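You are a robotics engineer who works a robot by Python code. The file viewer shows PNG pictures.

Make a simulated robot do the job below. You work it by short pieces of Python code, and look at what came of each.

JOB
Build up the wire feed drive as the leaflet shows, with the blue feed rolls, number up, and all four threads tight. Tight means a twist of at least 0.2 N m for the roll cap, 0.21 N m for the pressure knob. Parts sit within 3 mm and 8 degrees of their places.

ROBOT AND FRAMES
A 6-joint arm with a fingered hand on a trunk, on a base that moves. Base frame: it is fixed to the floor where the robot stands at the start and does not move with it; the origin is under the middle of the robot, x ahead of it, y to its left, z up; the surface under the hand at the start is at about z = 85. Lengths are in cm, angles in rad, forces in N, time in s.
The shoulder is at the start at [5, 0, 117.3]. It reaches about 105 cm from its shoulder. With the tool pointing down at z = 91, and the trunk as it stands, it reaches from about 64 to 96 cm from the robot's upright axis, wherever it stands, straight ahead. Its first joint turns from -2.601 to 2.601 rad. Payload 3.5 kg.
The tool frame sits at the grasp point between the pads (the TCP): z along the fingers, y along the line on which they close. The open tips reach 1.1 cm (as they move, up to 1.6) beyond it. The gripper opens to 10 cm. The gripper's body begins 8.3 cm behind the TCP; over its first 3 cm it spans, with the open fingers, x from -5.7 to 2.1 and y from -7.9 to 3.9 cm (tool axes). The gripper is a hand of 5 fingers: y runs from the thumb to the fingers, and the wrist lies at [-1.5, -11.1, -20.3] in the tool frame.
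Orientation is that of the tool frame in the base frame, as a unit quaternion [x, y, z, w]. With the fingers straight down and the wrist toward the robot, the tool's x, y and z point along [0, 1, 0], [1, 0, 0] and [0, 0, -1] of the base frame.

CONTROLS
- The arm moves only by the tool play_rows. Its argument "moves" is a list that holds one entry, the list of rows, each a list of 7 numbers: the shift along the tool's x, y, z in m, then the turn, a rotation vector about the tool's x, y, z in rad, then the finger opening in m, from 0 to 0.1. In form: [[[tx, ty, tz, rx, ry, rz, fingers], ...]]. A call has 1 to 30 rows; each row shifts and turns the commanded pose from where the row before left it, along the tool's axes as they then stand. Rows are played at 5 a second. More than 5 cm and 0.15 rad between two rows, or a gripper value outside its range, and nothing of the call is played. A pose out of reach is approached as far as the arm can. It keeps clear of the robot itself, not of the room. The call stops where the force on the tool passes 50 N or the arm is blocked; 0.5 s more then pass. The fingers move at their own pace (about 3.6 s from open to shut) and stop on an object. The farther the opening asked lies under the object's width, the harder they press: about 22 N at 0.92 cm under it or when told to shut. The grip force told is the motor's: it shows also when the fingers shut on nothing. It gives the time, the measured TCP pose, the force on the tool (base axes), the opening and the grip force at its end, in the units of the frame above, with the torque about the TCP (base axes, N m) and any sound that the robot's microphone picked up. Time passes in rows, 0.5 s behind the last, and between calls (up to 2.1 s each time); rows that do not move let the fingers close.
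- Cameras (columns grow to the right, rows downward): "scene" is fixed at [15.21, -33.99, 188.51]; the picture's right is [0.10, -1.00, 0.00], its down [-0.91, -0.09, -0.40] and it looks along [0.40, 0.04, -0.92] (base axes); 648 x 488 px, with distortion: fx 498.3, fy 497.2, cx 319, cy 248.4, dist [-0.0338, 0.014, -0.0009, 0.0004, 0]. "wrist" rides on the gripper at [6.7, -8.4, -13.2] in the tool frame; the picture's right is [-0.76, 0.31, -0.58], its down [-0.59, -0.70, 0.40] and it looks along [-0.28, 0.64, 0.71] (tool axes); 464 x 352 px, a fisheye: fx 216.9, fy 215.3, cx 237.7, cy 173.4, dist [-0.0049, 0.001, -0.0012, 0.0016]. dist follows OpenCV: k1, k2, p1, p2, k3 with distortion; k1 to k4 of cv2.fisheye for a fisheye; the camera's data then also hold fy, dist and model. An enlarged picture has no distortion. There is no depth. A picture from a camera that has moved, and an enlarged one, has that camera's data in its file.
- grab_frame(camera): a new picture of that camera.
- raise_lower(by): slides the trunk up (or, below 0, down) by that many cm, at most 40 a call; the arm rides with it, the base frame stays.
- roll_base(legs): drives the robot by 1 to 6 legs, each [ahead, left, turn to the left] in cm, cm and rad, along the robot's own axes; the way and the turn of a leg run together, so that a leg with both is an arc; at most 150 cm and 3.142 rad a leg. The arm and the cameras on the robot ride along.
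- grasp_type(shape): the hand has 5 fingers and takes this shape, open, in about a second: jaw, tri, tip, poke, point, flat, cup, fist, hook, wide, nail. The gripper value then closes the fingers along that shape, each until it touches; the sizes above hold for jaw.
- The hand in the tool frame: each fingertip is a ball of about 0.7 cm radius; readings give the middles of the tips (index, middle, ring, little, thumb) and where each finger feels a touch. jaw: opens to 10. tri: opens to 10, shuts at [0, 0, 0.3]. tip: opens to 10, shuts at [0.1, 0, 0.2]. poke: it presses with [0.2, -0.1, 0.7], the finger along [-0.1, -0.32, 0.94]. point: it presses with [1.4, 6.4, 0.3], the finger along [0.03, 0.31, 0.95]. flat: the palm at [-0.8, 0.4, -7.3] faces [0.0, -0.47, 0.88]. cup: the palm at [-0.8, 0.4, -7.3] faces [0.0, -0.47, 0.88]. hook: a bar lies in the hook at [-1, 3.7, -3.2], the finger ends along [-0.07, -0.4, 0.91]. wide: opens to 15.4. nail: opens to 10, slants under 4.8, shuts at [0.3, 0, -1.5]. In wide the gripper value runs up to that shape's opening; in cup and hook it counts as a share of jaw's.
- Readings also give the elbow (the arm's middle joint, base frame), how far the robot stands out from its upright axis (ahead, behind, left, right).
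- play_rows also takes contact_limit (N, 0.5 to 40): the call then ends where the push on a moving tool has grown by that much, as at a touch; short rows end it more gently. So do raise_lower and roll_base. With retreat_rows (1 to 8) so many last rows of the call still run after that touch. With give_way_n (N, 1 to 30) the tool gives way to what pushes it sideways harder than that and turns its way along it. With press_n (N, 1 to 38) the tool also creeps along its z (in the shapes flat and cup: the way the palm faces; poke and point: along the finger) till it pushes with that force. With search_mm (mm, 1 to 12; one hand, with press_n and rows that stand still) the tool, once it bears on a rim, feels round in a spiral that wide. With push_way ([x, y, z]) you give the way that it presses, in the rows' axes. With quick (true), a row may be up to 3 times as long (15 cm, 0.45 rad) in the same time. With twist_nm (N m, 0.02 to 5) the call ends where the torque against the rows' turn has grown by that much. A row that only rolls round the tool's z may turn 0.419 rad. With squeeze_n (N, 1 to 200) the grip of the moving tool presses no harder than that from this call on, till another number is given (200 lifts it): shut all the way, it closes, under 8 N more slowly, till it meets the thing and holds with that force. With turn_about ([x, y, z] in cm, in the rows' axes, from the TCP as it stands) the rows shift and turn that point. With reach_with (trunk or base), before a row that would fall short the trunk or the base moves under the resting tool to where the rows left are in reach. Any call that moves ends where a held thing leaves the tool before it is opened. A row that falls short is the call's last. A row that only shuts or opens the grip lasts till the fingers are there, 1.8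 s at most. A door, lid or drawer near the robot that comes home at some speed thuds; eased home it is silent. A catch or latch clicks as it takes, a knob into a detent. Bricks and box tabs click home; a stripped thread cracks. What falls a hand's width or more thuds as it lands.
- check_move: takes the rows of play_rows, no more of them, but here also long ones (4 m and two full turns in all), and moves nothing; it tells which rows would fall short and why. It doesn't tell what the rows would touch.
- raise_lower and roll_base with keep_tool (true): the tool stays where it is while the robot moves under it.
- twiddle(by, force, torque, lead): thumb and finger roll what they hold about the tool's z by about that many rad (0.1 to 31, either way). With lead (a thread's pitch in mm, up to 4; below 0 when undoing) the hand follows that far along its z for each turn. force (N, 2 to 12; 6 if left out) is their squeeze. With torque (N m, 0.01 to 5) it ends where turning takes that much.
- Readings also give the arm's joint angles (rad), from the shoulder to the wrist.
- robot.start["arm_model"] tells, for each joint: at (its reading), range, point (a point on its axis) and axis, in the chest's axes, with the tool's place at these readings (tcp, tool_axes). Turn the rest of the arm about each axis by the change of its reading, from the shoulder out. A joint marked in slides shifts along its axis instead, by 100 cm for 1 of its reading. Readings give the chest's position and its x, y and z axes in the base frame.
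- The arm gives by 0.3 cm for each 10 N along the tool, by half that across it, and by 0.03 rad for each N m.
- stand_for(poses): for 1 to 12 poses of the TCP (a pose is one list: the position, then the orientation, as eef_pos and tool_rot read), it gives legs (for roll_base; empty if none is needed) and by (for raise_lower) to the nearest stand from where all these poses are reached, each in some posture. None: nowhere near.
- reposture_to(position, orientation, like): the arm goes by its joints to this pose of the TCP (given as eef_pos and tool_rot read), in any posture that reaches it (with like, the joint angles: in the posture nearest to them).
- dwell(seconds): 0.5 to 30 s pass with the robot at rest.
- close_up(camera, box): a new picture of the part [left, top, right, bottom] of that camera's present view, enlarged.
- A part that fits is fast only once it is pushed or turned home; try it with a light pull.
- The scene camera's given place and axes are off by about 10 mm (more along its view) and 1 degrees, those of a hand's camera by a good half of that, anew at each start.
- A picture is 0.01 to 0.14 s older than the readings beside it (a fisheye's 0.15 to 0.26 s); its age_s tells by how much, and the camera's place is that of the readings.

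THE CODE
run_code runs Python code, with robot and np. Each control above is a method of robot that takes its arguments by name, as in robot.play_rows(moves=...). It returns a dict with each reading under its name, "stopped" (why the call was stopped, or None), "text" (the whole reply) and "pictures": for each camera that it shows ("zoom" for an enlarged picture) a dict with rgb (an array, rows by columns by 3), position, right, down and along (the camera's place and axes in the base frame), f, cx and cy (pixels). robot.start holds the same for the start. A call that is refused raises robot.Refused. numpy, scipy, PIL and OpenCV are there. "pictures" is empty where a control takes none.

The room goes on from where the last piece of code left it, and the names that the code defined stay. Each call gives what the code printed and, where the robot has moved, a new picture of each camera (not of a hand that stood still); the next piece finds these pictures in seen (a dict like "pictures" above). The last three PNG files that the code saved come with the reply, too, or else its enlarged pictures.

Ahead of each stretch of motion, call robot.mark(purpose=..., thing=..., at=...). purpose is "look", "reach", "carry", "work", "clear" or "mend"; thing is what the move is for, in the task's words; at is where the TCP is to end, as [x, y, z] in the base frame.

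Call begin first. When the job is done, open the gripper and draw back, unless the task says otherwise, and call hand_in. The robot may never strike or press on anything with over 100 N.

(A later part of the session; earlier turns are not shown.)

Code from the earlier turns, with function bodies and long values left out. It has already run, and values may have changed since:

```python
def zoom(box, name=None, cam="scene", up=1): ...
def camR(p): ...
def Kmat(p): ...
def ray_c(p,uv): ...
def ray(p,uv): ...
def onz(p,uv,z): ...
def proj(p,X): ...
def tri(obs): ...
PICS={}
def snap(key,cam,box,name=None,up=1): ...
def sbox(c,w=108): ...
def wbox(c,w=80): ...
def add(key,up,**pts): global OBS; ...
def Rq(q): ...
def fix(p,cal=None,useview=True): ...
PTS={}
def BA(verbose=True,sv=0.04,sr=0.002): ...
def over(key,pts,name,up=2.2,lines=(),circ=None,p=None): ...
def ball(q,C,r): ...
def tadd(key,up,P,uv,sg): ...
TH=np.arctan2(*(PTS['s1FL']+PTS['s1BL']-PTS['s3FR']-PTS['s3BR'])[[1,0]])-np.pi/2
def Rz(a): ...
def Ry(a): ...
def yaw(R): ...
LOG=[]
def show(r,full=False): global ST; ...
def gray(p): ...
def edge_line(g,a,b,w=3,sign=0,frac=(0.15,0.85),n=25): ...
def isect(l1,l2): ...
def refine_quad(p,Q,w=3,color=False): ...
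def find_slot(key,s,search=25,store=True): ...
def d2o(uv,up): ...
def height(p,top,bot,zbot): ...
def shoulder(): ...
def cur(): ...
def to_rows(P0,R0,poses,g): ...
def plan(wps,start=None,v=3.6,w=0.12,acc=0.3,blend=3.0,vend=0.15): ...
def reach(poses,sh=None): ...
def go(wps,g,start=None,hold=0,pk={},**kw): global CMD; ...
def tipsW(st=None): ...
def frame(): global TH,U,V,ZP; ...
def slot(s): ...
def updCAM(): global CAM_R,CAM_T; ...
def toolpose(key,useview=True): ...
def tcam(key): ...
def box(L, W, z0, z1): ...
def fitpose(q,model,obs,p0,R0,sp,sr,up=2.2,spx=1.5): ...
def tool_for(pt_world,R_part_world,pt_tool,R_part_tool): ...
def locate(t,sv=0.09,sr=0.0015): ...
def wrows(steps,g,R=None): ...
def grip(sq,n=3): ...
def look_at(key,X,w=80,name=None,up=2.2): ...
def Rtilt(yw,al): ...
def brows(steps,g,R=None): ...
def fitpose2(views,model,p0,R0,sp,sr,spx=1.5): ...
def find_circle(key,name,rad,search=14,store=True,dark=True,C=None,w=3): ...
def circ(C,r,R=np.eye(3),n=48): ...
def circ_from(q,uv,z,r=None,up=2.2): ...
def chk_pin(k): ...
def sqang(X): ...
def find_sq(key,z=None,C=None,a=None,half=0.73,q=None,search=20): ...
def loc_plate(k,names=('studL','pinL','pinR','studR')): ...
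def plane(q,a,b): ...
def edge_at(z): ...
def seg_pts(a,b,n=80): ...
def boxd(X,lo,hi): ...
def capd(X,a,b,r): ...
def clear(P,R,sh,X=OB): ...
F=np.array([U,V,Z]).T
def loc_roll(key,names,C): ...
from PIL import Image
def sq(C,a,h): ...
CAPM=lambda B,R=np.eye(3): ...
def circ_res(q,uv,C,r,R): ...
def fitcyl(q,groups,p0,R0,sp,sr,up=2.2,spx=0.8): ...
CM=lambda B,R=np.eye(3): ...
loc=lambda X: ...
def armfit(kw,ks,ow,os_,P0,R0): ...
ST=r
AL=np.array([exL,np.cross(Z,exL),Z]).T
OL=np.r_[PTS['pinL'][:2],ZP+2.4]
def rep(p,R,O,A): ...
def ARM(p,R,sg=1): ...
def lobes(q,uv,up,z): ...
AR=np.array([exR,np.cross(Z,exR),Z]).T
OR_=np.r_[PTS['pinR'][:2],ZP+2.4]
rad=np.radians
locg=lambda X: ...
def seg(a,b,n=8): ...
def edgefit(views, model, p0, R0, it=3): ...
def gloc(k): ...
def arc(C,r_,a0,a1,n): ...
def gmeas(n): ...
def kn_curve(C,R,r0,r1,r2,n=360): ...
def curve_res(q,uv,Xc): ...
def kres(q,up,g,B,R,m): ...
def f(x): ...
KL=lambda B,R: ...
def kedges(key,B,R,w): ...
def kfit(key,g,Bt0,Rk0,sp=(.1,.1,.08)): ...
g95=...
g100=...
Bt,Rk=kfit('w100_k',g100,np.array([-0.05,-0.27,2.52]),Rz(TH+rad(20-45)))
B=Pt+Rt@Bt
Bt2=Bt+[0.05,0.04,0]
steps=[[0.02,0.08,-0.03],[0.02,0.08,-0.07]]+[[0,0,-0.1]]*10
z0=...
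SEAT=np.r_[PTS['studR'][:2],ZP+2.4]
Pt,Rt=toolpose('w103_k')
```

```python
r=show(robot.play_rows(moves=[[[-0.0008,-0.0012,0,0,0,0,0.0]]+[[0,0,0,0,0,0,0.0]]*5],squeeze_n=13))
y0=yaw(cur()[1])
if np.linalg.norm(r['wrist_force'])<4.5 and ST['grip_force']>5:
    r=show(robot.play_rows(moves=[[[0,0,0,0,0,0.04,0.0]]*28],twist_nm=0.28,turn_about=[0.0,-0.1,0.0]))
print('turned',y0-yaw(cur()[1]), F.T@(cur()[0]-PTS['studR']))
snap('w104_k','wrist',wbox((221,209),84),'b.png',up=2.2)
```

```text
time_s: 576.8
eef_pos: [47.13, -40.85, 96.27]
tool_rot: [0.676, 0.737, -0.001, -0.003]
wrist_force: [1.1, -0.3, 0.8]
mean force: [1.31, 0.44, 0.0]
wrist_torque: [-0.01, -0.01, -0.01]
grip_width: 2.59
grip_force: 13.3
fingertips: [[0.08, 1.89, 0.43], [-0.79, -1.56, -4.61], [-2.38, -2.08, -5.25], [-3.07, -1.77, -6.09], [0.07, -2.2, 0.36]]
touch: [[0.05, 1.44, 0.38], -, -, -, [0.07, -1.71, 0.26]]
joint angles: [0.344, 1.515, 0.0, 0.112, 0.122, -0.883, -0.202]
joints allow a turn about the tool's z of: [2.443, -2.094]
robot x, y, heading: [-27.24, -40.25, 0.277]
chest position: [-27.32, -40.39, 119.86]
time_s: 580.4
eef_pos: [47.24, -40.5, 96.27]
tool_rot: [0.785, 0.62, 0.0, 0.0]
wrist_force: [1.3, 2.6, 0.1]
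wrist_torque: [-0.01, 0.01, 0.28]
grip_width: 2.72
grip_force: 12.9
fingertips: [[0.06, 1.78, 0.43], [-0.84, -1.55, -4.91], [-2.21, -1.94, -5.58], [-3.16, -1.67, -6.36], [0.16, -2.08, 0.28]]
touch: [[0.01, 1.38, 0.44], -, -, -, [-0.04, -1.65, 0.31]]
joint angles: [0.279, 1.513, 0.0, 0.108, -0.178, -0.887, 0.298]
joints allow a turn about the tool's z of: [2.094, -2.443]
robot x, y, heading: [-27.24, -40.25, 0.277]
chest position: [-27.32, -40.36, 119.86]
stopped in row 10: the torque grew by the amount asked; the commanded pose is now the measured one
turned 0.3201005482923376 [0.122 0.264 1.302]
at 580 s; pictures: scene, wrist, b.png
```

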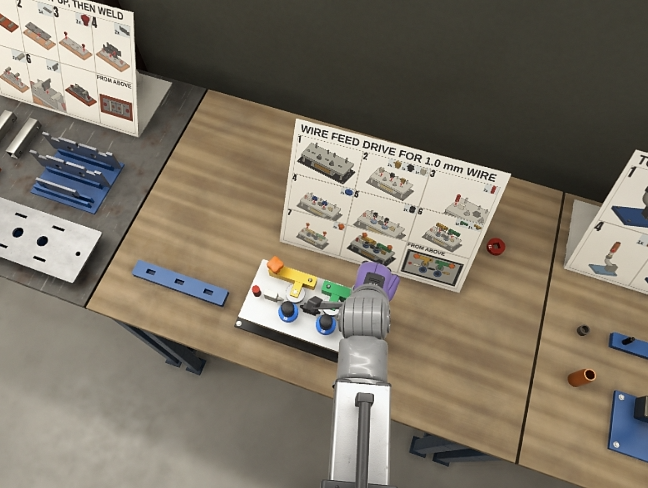

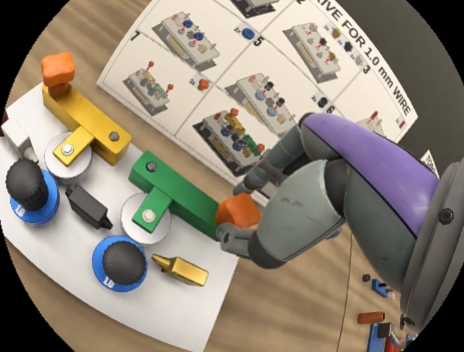

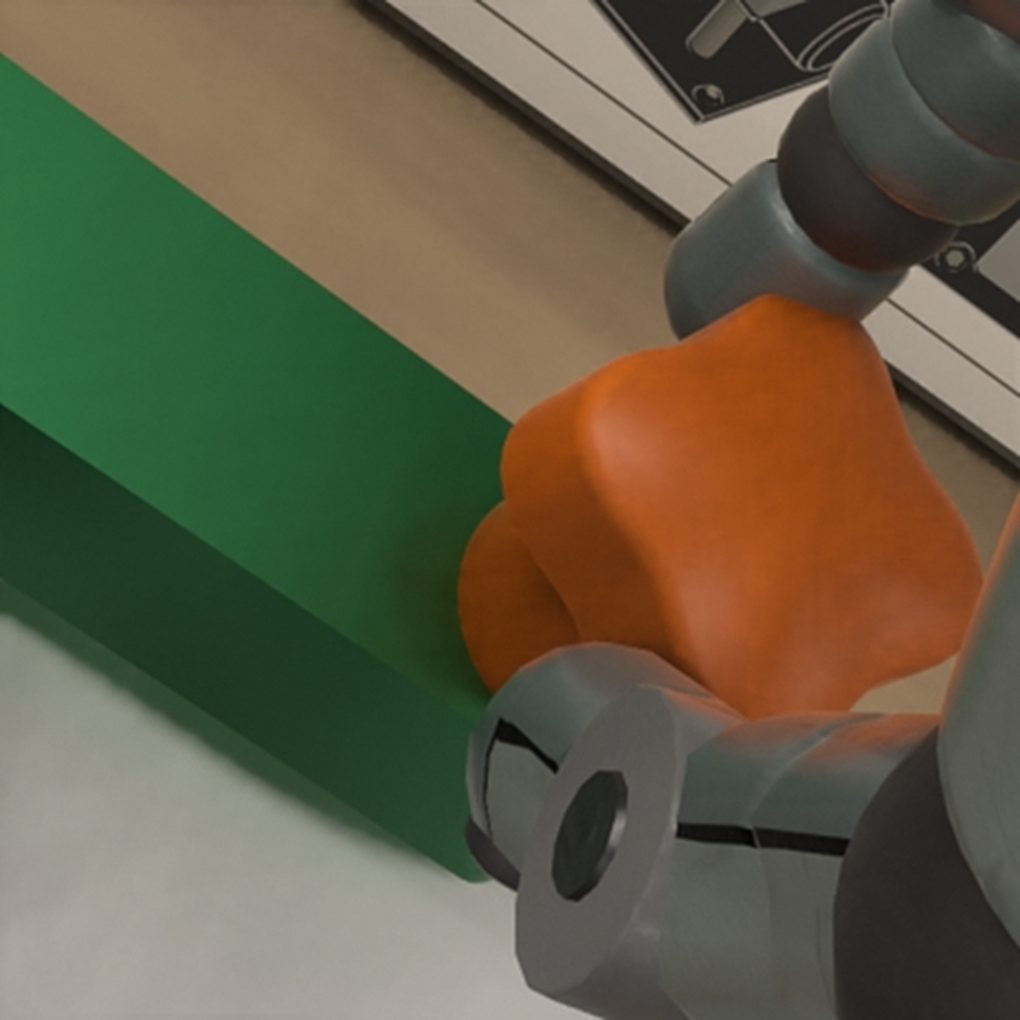

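```python
r=robot.dwell(seconds=0.5); ST=r; print(r['wrist_torque'],r['wrist_force'])
if r['wrist_torque'][2]>=0.245:
    P,R=cur()
    wps=[(P+[0,0,5.0],R),(F@[51,-46,108],R)]
    robot.mark(purpose='clear',thing='second pressure knob',at=[float(x) for x in wps[-1][0]])
    r=show(robot.play_rows(moves=[[[0,0,0,0,0,0,0.048]]],squeeze_n=7))
    if ST['grip_force']<2:
        r=go(wps,7.0,hold=1,pk=dict(blend=[2.5],v=3.0,acc=0.2,vend=0.1))
        snap('s105','scene',sbox((312,308),160),'a.png',up=2)
        look_at('w105',F@[52,-17,93],150,'b.png')
        snap('s105_leaf','scene',sbox((432,262),76),'c.png',up=1.6)
```

```text
[0.03, -0.01, 0.21] [1.5, 2.1, 0.1]
at 581 s; pictures: scene, wrist
```

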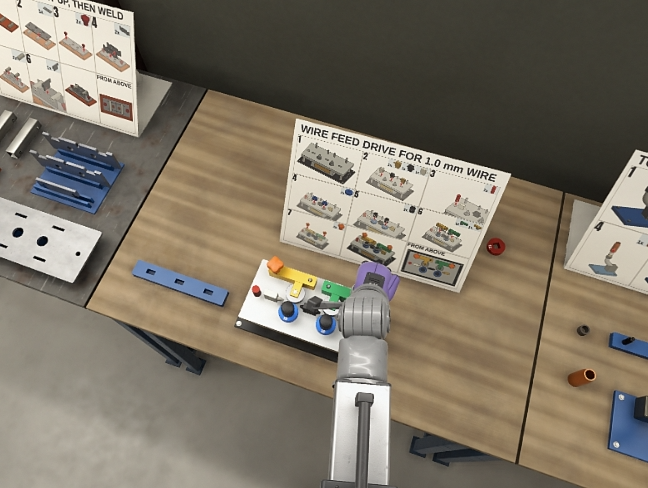

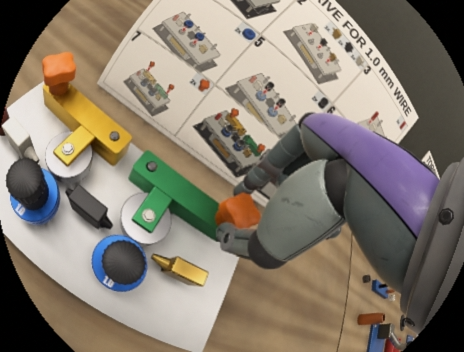

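```python
r=show(robot.play_rows(moves=[[[-0.0004,0,0,0,0,0.03,0.0]]*2+[[-0.0003,0,0,0,0,0.02,0.0]]],turn_about=[-0.2,-0.15,0.0]))
r=robot.dwell(seconds=0.5); ST=r; print(r['wrist_torque'],r['wrist_force'])
snap('w105_k','wrist',wbox((221,209),84),'b.png',up=2.2)
```

```text
time_s: 581.9
eef_pos: [47.26, -40.48, 96.29]
tool_rot: [0.81, 0.586, 0.001, 0.0]
wrist_force: [3.3, 4.1, 0.9]
wrist_torque: [0.04, -0.04, 0.36]
grip_width: 2.44
grip_force: 13.7
fingertips: [[0.21, 1.74, 0.42], [-0.84, -1.55, -4.91], [-2.21, -1.94, -5.58], [-3.16, -1.67, -6.36], [0.16, -2.08, 0.28]]
touch: [[0.04, 1.48, 0.4], -, -, -, [-0.02, -1.61, 0.28]]
joint angles: [0.265, 1.515, 0.0, 0.11, -0.244, -0.906, 0.419]
joints allow a turn about the tool's z of: [1.92, -2.618]
robot x, y, heading: [-27.24, -40.24, 0.279]
chest position: [-27.36, -40.32, 119.98]
[0.02, -0.02, 0.33] [2.9, 4.2, 0.0]
at 582 s; pictures: scene, wrist, b.png
```

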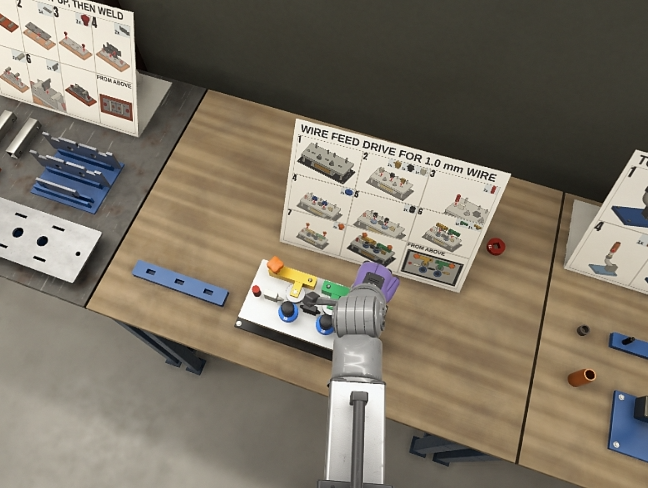

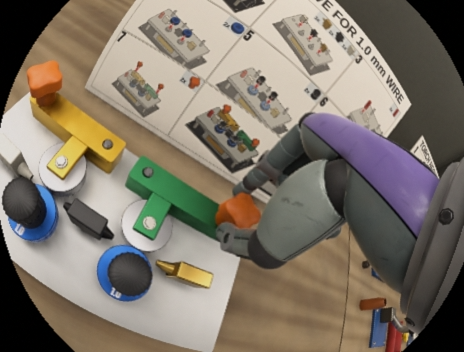

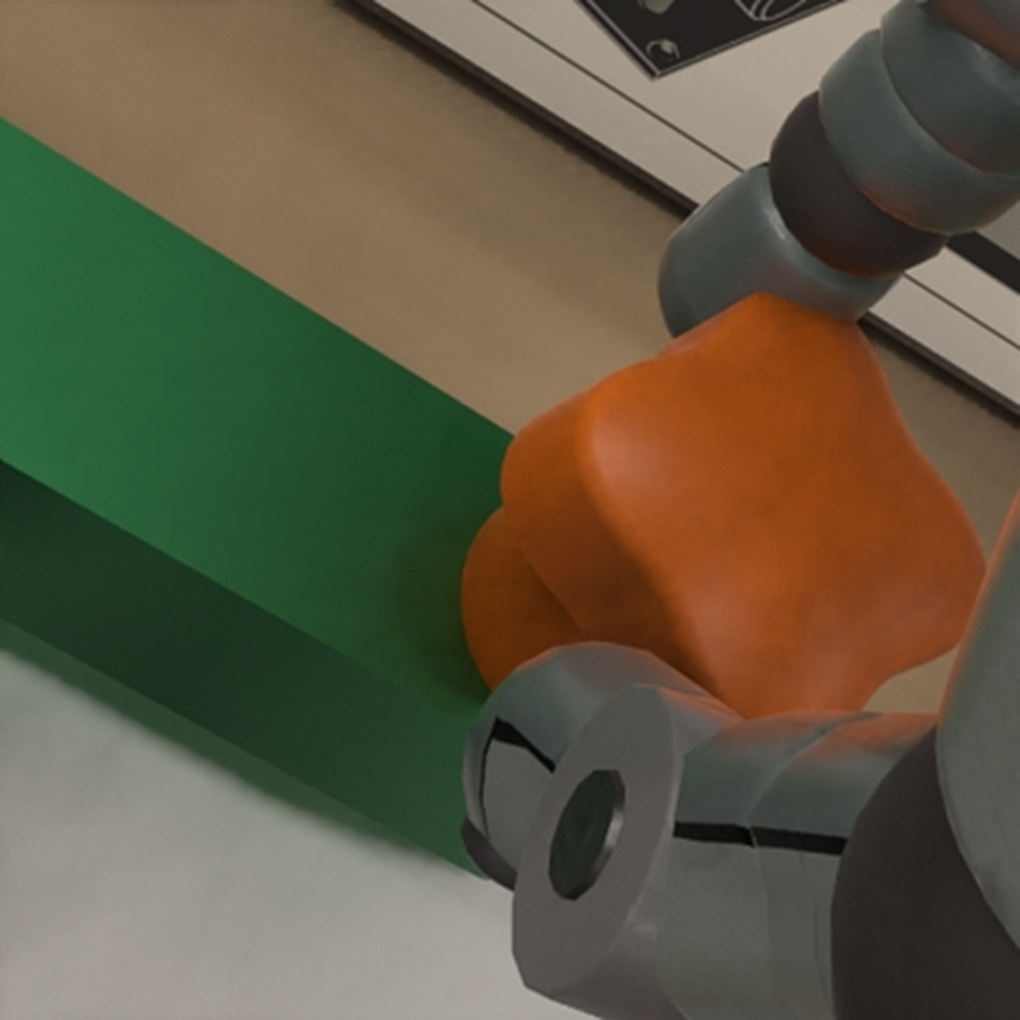

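```python
P,R=cur()
wps=[(P+[0,0,5.0],R),(F@[51,-46,108],R)]
robot.mark(purpose='clear',thing='second pressure knob',at=[float(x) for x in wps[-1][0]])
r=show(robot.play_rows(moves=[[[0,0,0,0,0,0,0.048]]],squeeze_n=7))
if ST['grip_force']<2:
    r=go(wps,7.0,hold=1,pk=dict(blend=[2.5],v=3.0,acc=0.2,vend=0.1))
    snap('s106','scene',sbox((312,308),160),'a.png',up=2)
    look_at('w106',F@[52,-17,93],130,'b.png')
    over('s106',[],'c.png',up=2,lines=CM(PTS['sqL'])[2:]+CM(PTS['sqR'])[2:]+[circ(PTS['sqL'],2.0),circ(PTS['sqR'],2.0),circ(np.r_[PTS['studL'][:2],ZP+2.4+2.72],1.69),circ(np.r_[PTS['studR'][:2],ZP+2.4+2.72],1.69)]+ARM(OL,AL)[:1]+ARM(OR_,AR,-1)[:1])
print([ (L['time_s'],[l for l in L['text'].split('\n') if 'sound' in l.lower() or 'heard' in l.lower()]) for L in LOG if 'sound' in L['text'].lower() or 'heard' in L['text'].lower()])
```

```text
time_s: 586.0
eef_pos: [47.26, -40.51, 96.31]
tool_rot: [0.806, 0.592, 0.001, 0.0]
wrist_force: [0.2, 0.4, -0.6]
mean force: [0.15, 0.48, 0.02]
wrist_torque: [-0.04, 0.05, 0.01]
grip_width: 5.54
grip_force: 0.1
fingertips: [[-0.04, 3.13, 0.35], [-0.94, -1.03, -3.18], [-2.35, -1.75, -4.02], [-3.36, -1.6, -4.93], [0.04, -3.18, 0.27]]
joint angles: [0.267, 1.515, 0.0, 0.11, -0.234, -0.902, 0.396]
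joints allow a turn about the tool's z of: [1.92, -2.618]
robot x, y, heading: [-27.24, -40.25, 0.277]
chest position: [-27.39, -40.47, 119.92]
n=15 wrist dist 52.3..58.8 (48..81) bend 0.91..1.08
time_s: 589.4
eef_pos: [36.78, -57.49, 108.15]
tool_rot: [0.816, 0.578, 0.001, 0.001]
wrist_force: [0.8, -0.3, -0.6]
wrist_torque: [0.03, 0.01, 0.02]
grip_width: 7.05
grip_force: 0.1
fingertips: [[0.04, 4.17, 0.35], [-0.94, -1.03, -3.18], [-2.35, -1.75, -4.02], [-3.36, -1.6, -4.93], [-0.01, -4.29, 0.36]]
joint angles: [0.593, 1.735, 0.0, 0.038, -0.01, -1.089, 0.017]
joints allow a turn about the tool's z of: [1.92, -1.047]
robot x, y, heading: [-27.24, -40.25, 0.277]
chest position: [-27.41, -40.52, 119.92]
err [-0.662  0.087  0.15 ] [-0.002 -0.001 -0.02 ]
[]
at 589 s; pictures: scene, wrist, a.png, b.png, c.png
```

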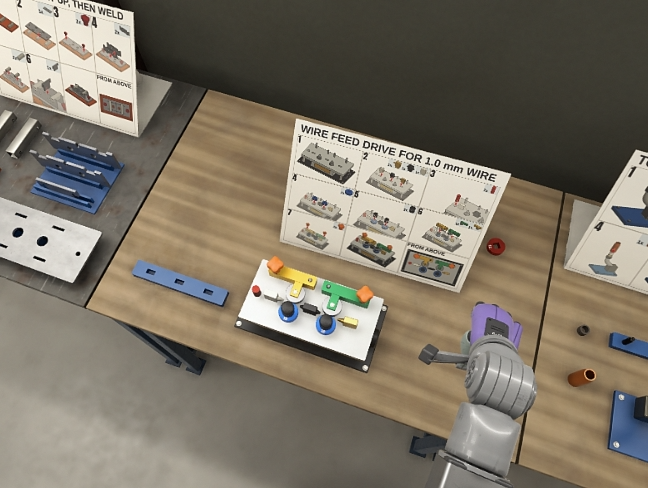

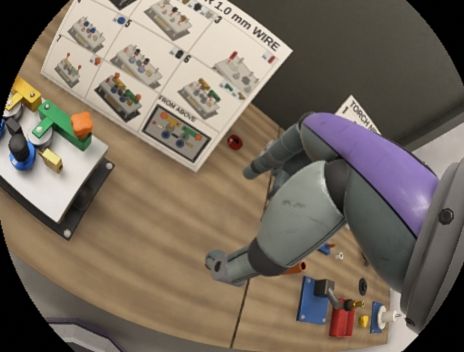

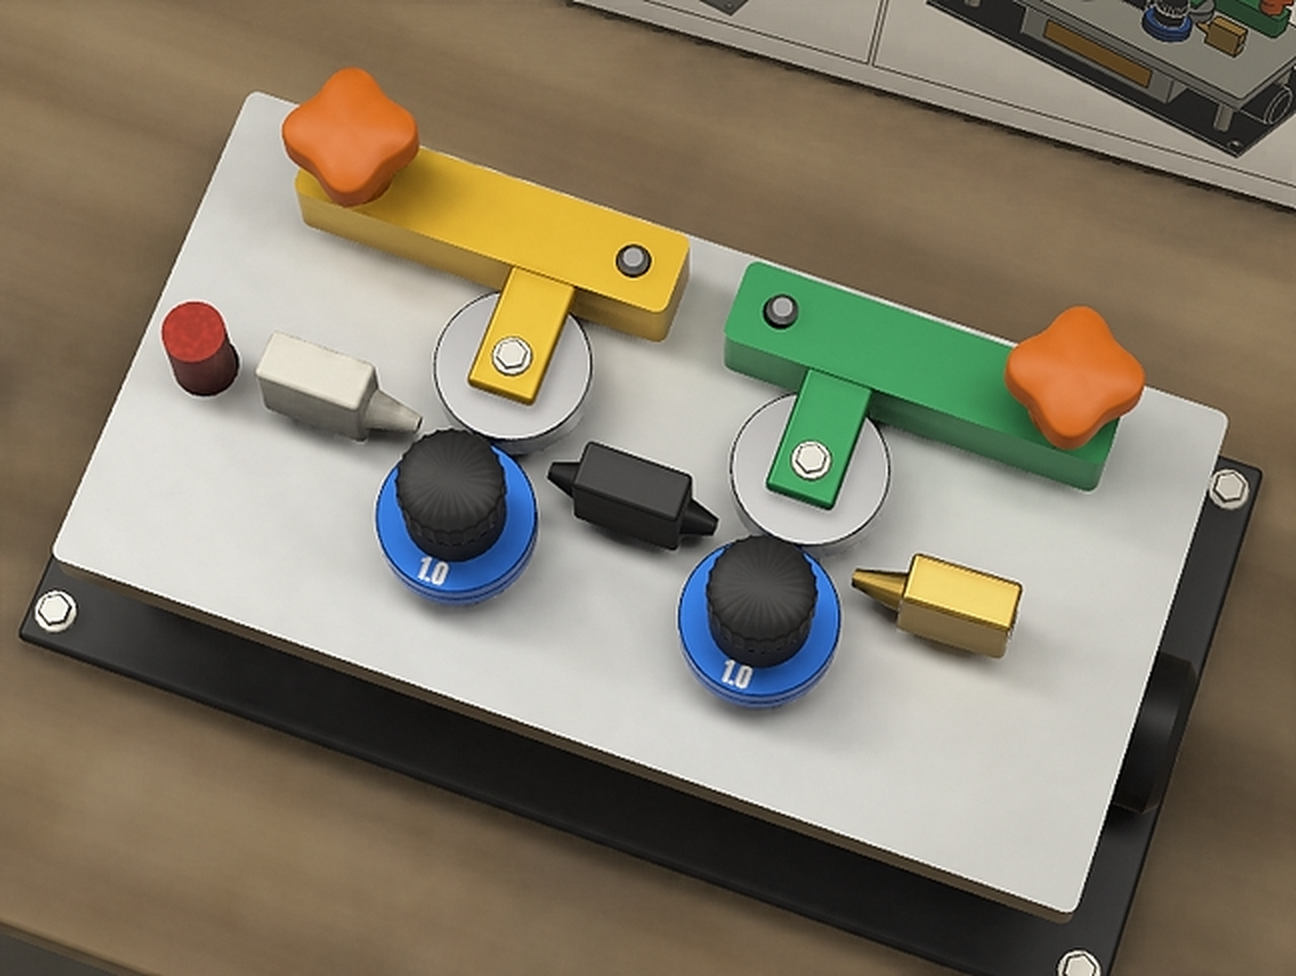

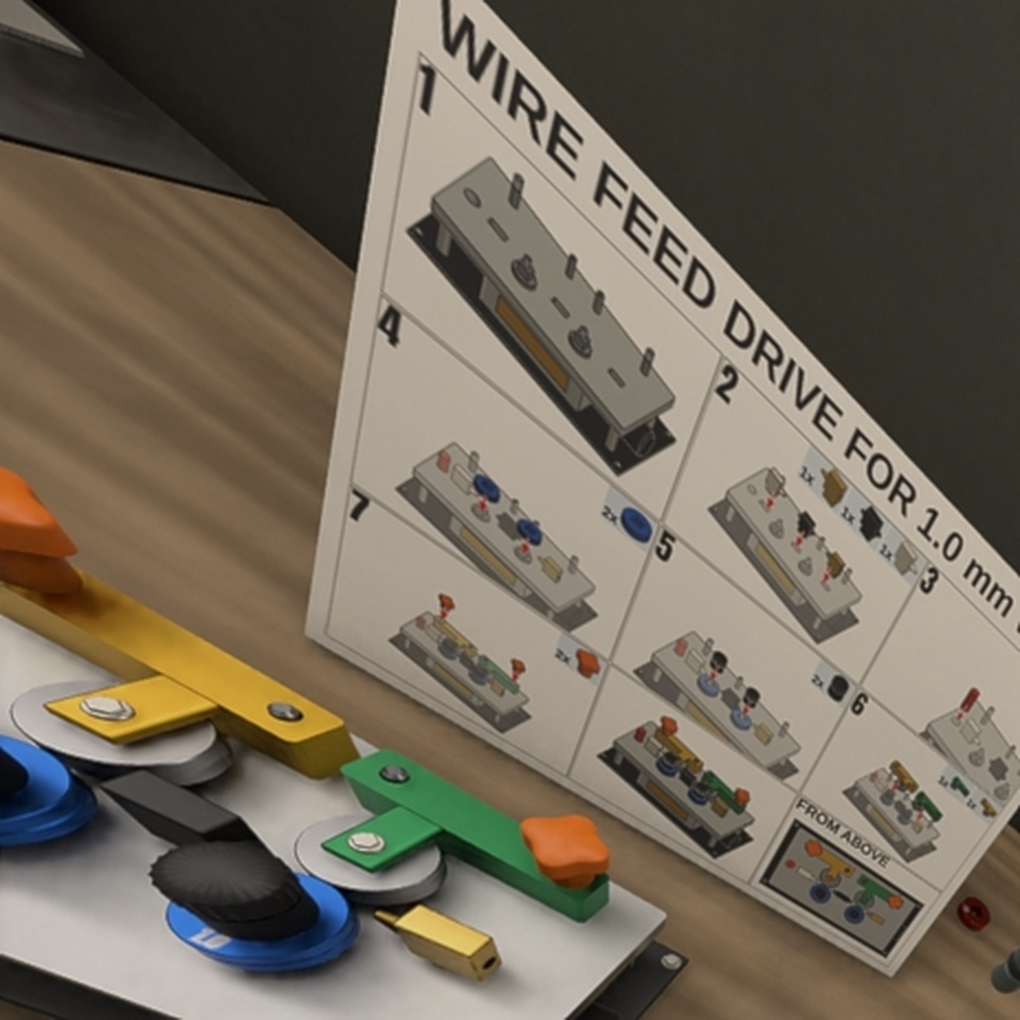

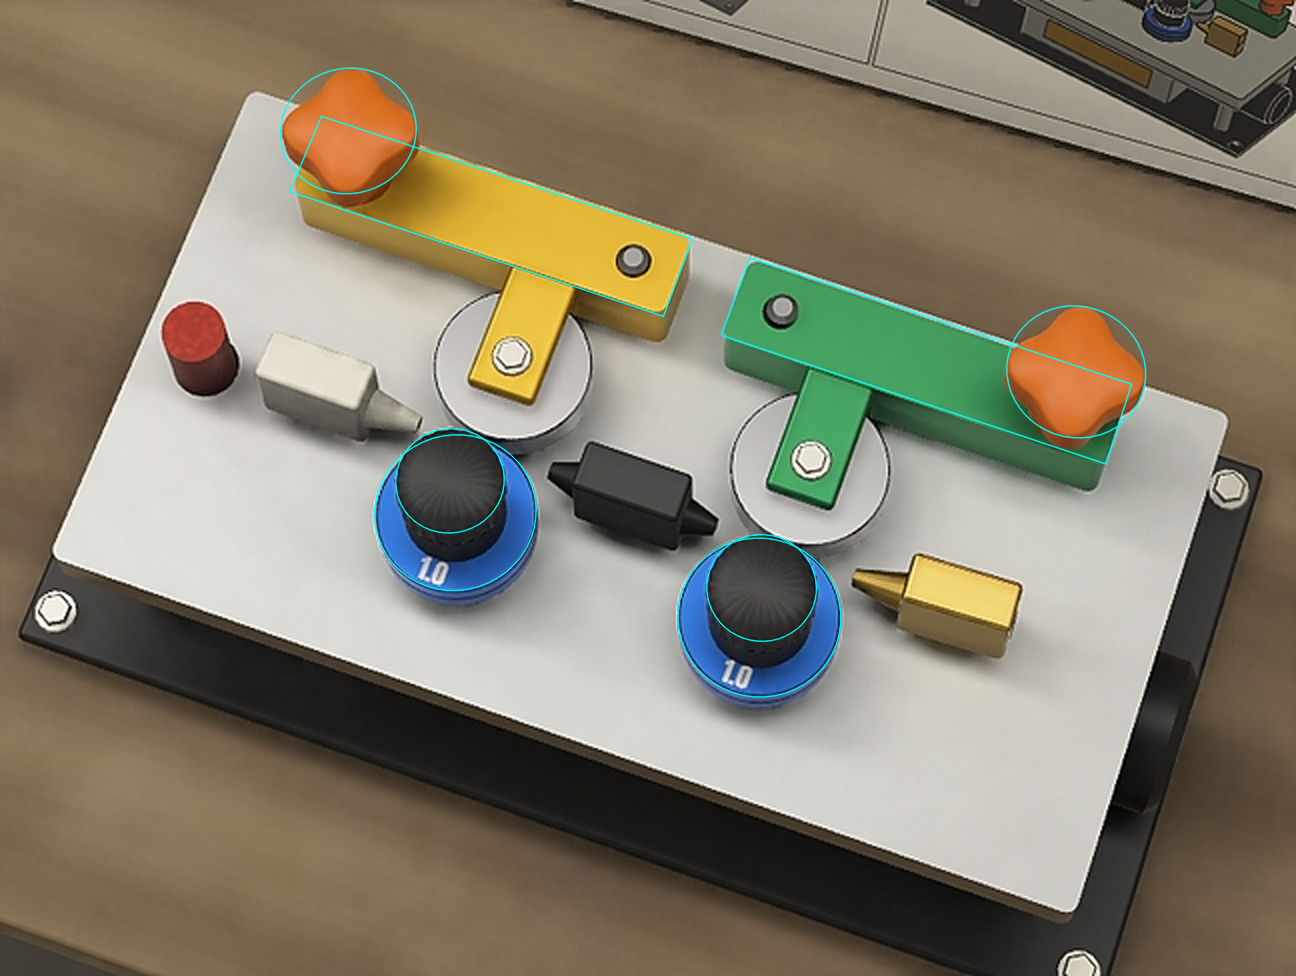

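```python
def kang(key,g,a0):
    Bt,R=kfit(key,g,np.array([0,-0.1,2.42]),Rz(TH+rad(a0)),sp=(.3,.3,.1)); a=np.degrees(np.arctan2(R[1,0],R[0,0])-TH); print(key,'angle %.1f'%((a+45)%90-45)); return a
kang('w95_k',g95,30)
kang('w96_k',dict(top=[(725,246),(770,270),(825,335),(860,393),(915,455),(941,525),(920,585),(862,628),(825,690)],low=[(465,430),(451,475),(475,540),(535,610)],base=[(430,512),(417,560),(425,620),(455,670),(495,702)]),15)
kang('w103_k',dict(top=[(630,287),(725,298),(800,285),(860,316),(890,390),(903,490),(930,560),(937,605),(915,660)],low=[(495,365),(486,405),(498,465),(521,550),(528,650)],base=[(450,495),(431,545),(430,595),(447,648),(480,690)]),30)
kang('w104_k',dict(top=[(625,357),(680,343),(740,308),(880,355),(912,440),(960,520),(980,575),(900,676)],low=[(510,435),(501,470),(520,530),(570,610)],base=[(480,522),(461,570),(460,620),(478,672)]),20)
kang('w105_k',dict(top=[(610,377),(660,355),(730,310),(880,355),(912,440),(960,505),(984,565),(895,678)],low=[(510,447),(501,485),(522,545),(565,610)],base=[(482,525),(464,570),(463,620),(480,670)]),15)
a=robot.start['pictures']['scene']['rgb']; b=robot.grab_frame(camera='scene')['pictures']['scene']['rgb']
Image.fromarray(np.hstack([a,b])).save('a.png')
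Image.fromarray(((a.astype(int)+b)//2).astype(np.uint8)).resize((1296,976)).save('b.png')
```

```text
[-0.   0.5  0.1  0.  -0.6 -0.1 -1.1  0.2  1.5  0.6  0.4 -0.1  0.2 -0.  -0.8  0.5 -0.5 -0.4  0.1 -0.2 -0. ]
B tool [ 0.022 -0.074  2.461] axis [-0.012  0.     1.   ]
w95_k angle 20.6
[ 0.6  2.1 -1.7 -0.8 -0.3  0.1 -0.   0.6 -0.1 -0.2 -0.1  0.9 -0.8 -0.1 -0.2 -0.4  0.2  0.1]
B tool [ 0.032 -0.126  2.482] axis [ 0.002 -0.001  1.   ]
w96_k angle 19.6
[ 0.8  0.  -0.2 -1.1 -1.   0.2 -0.   0.4  1.7  0.7  0.3  0.1 -0.3 -0.3 -0.5  0.7  0.3 -0.5 -1.3]
B tool [-0.12  -0.25   2.496] axis [0.015 0.007 1.   ]
w103_k angle 10.8
[ 0.5  0.1 -0.9 -0.8 -0.8  0.4  0.9 -0.1  0.2 -0.5  0.5 -0.   0.3  0.4 -0.2 -0.5]
B tool [-0.293 -0.166  2.38 ] axis [ 0.002 -0.009  1.   ]
w104_k angle 11.1
[ 0.5  0.1 -1.4 -1.9  0.4  0.2  0.9 -0.   0.5 -0.1  0.8 -0.8  0.5  0.3 -0.2 -0.4]
B tool [-0.309 -0.165  2.352] axis [-0.01  -0.007  1.   ]
w105_k angle 10.3
at 589 s; pictures: a.png, b.png
```

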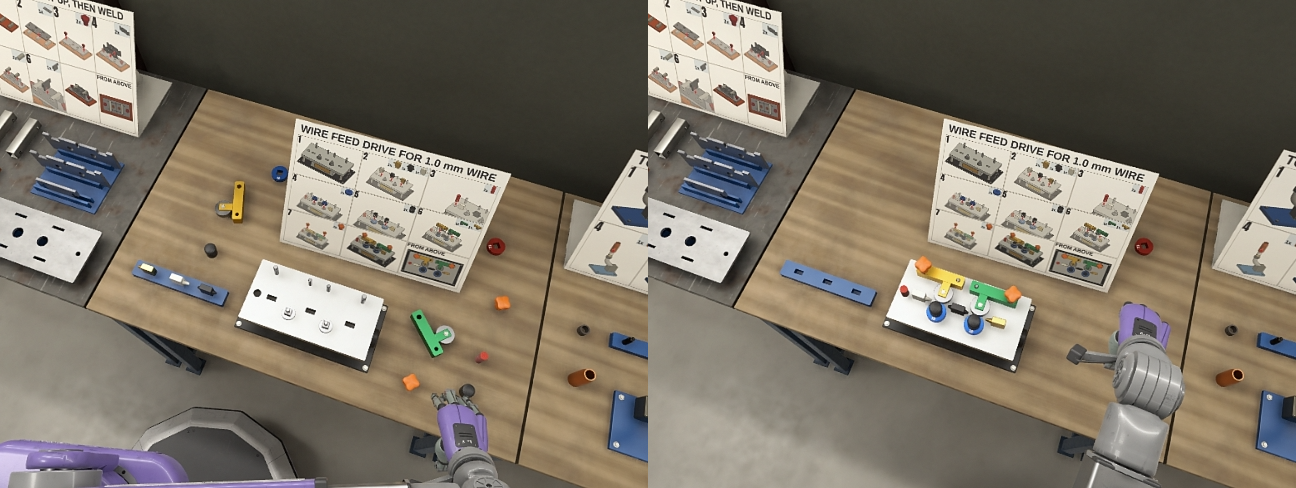

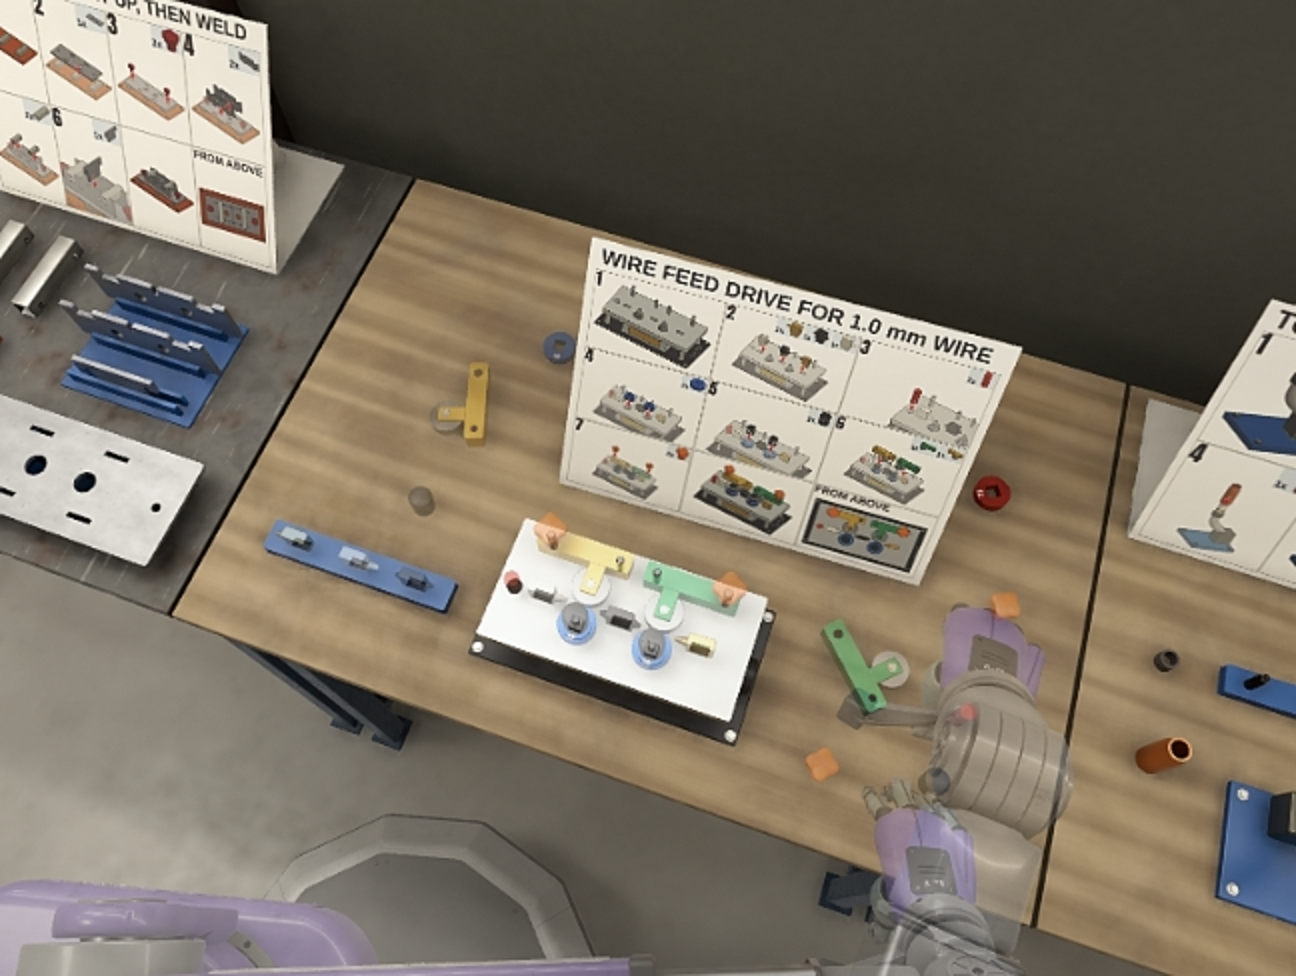

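Request:
hand_in()

```text
Handed in.
```

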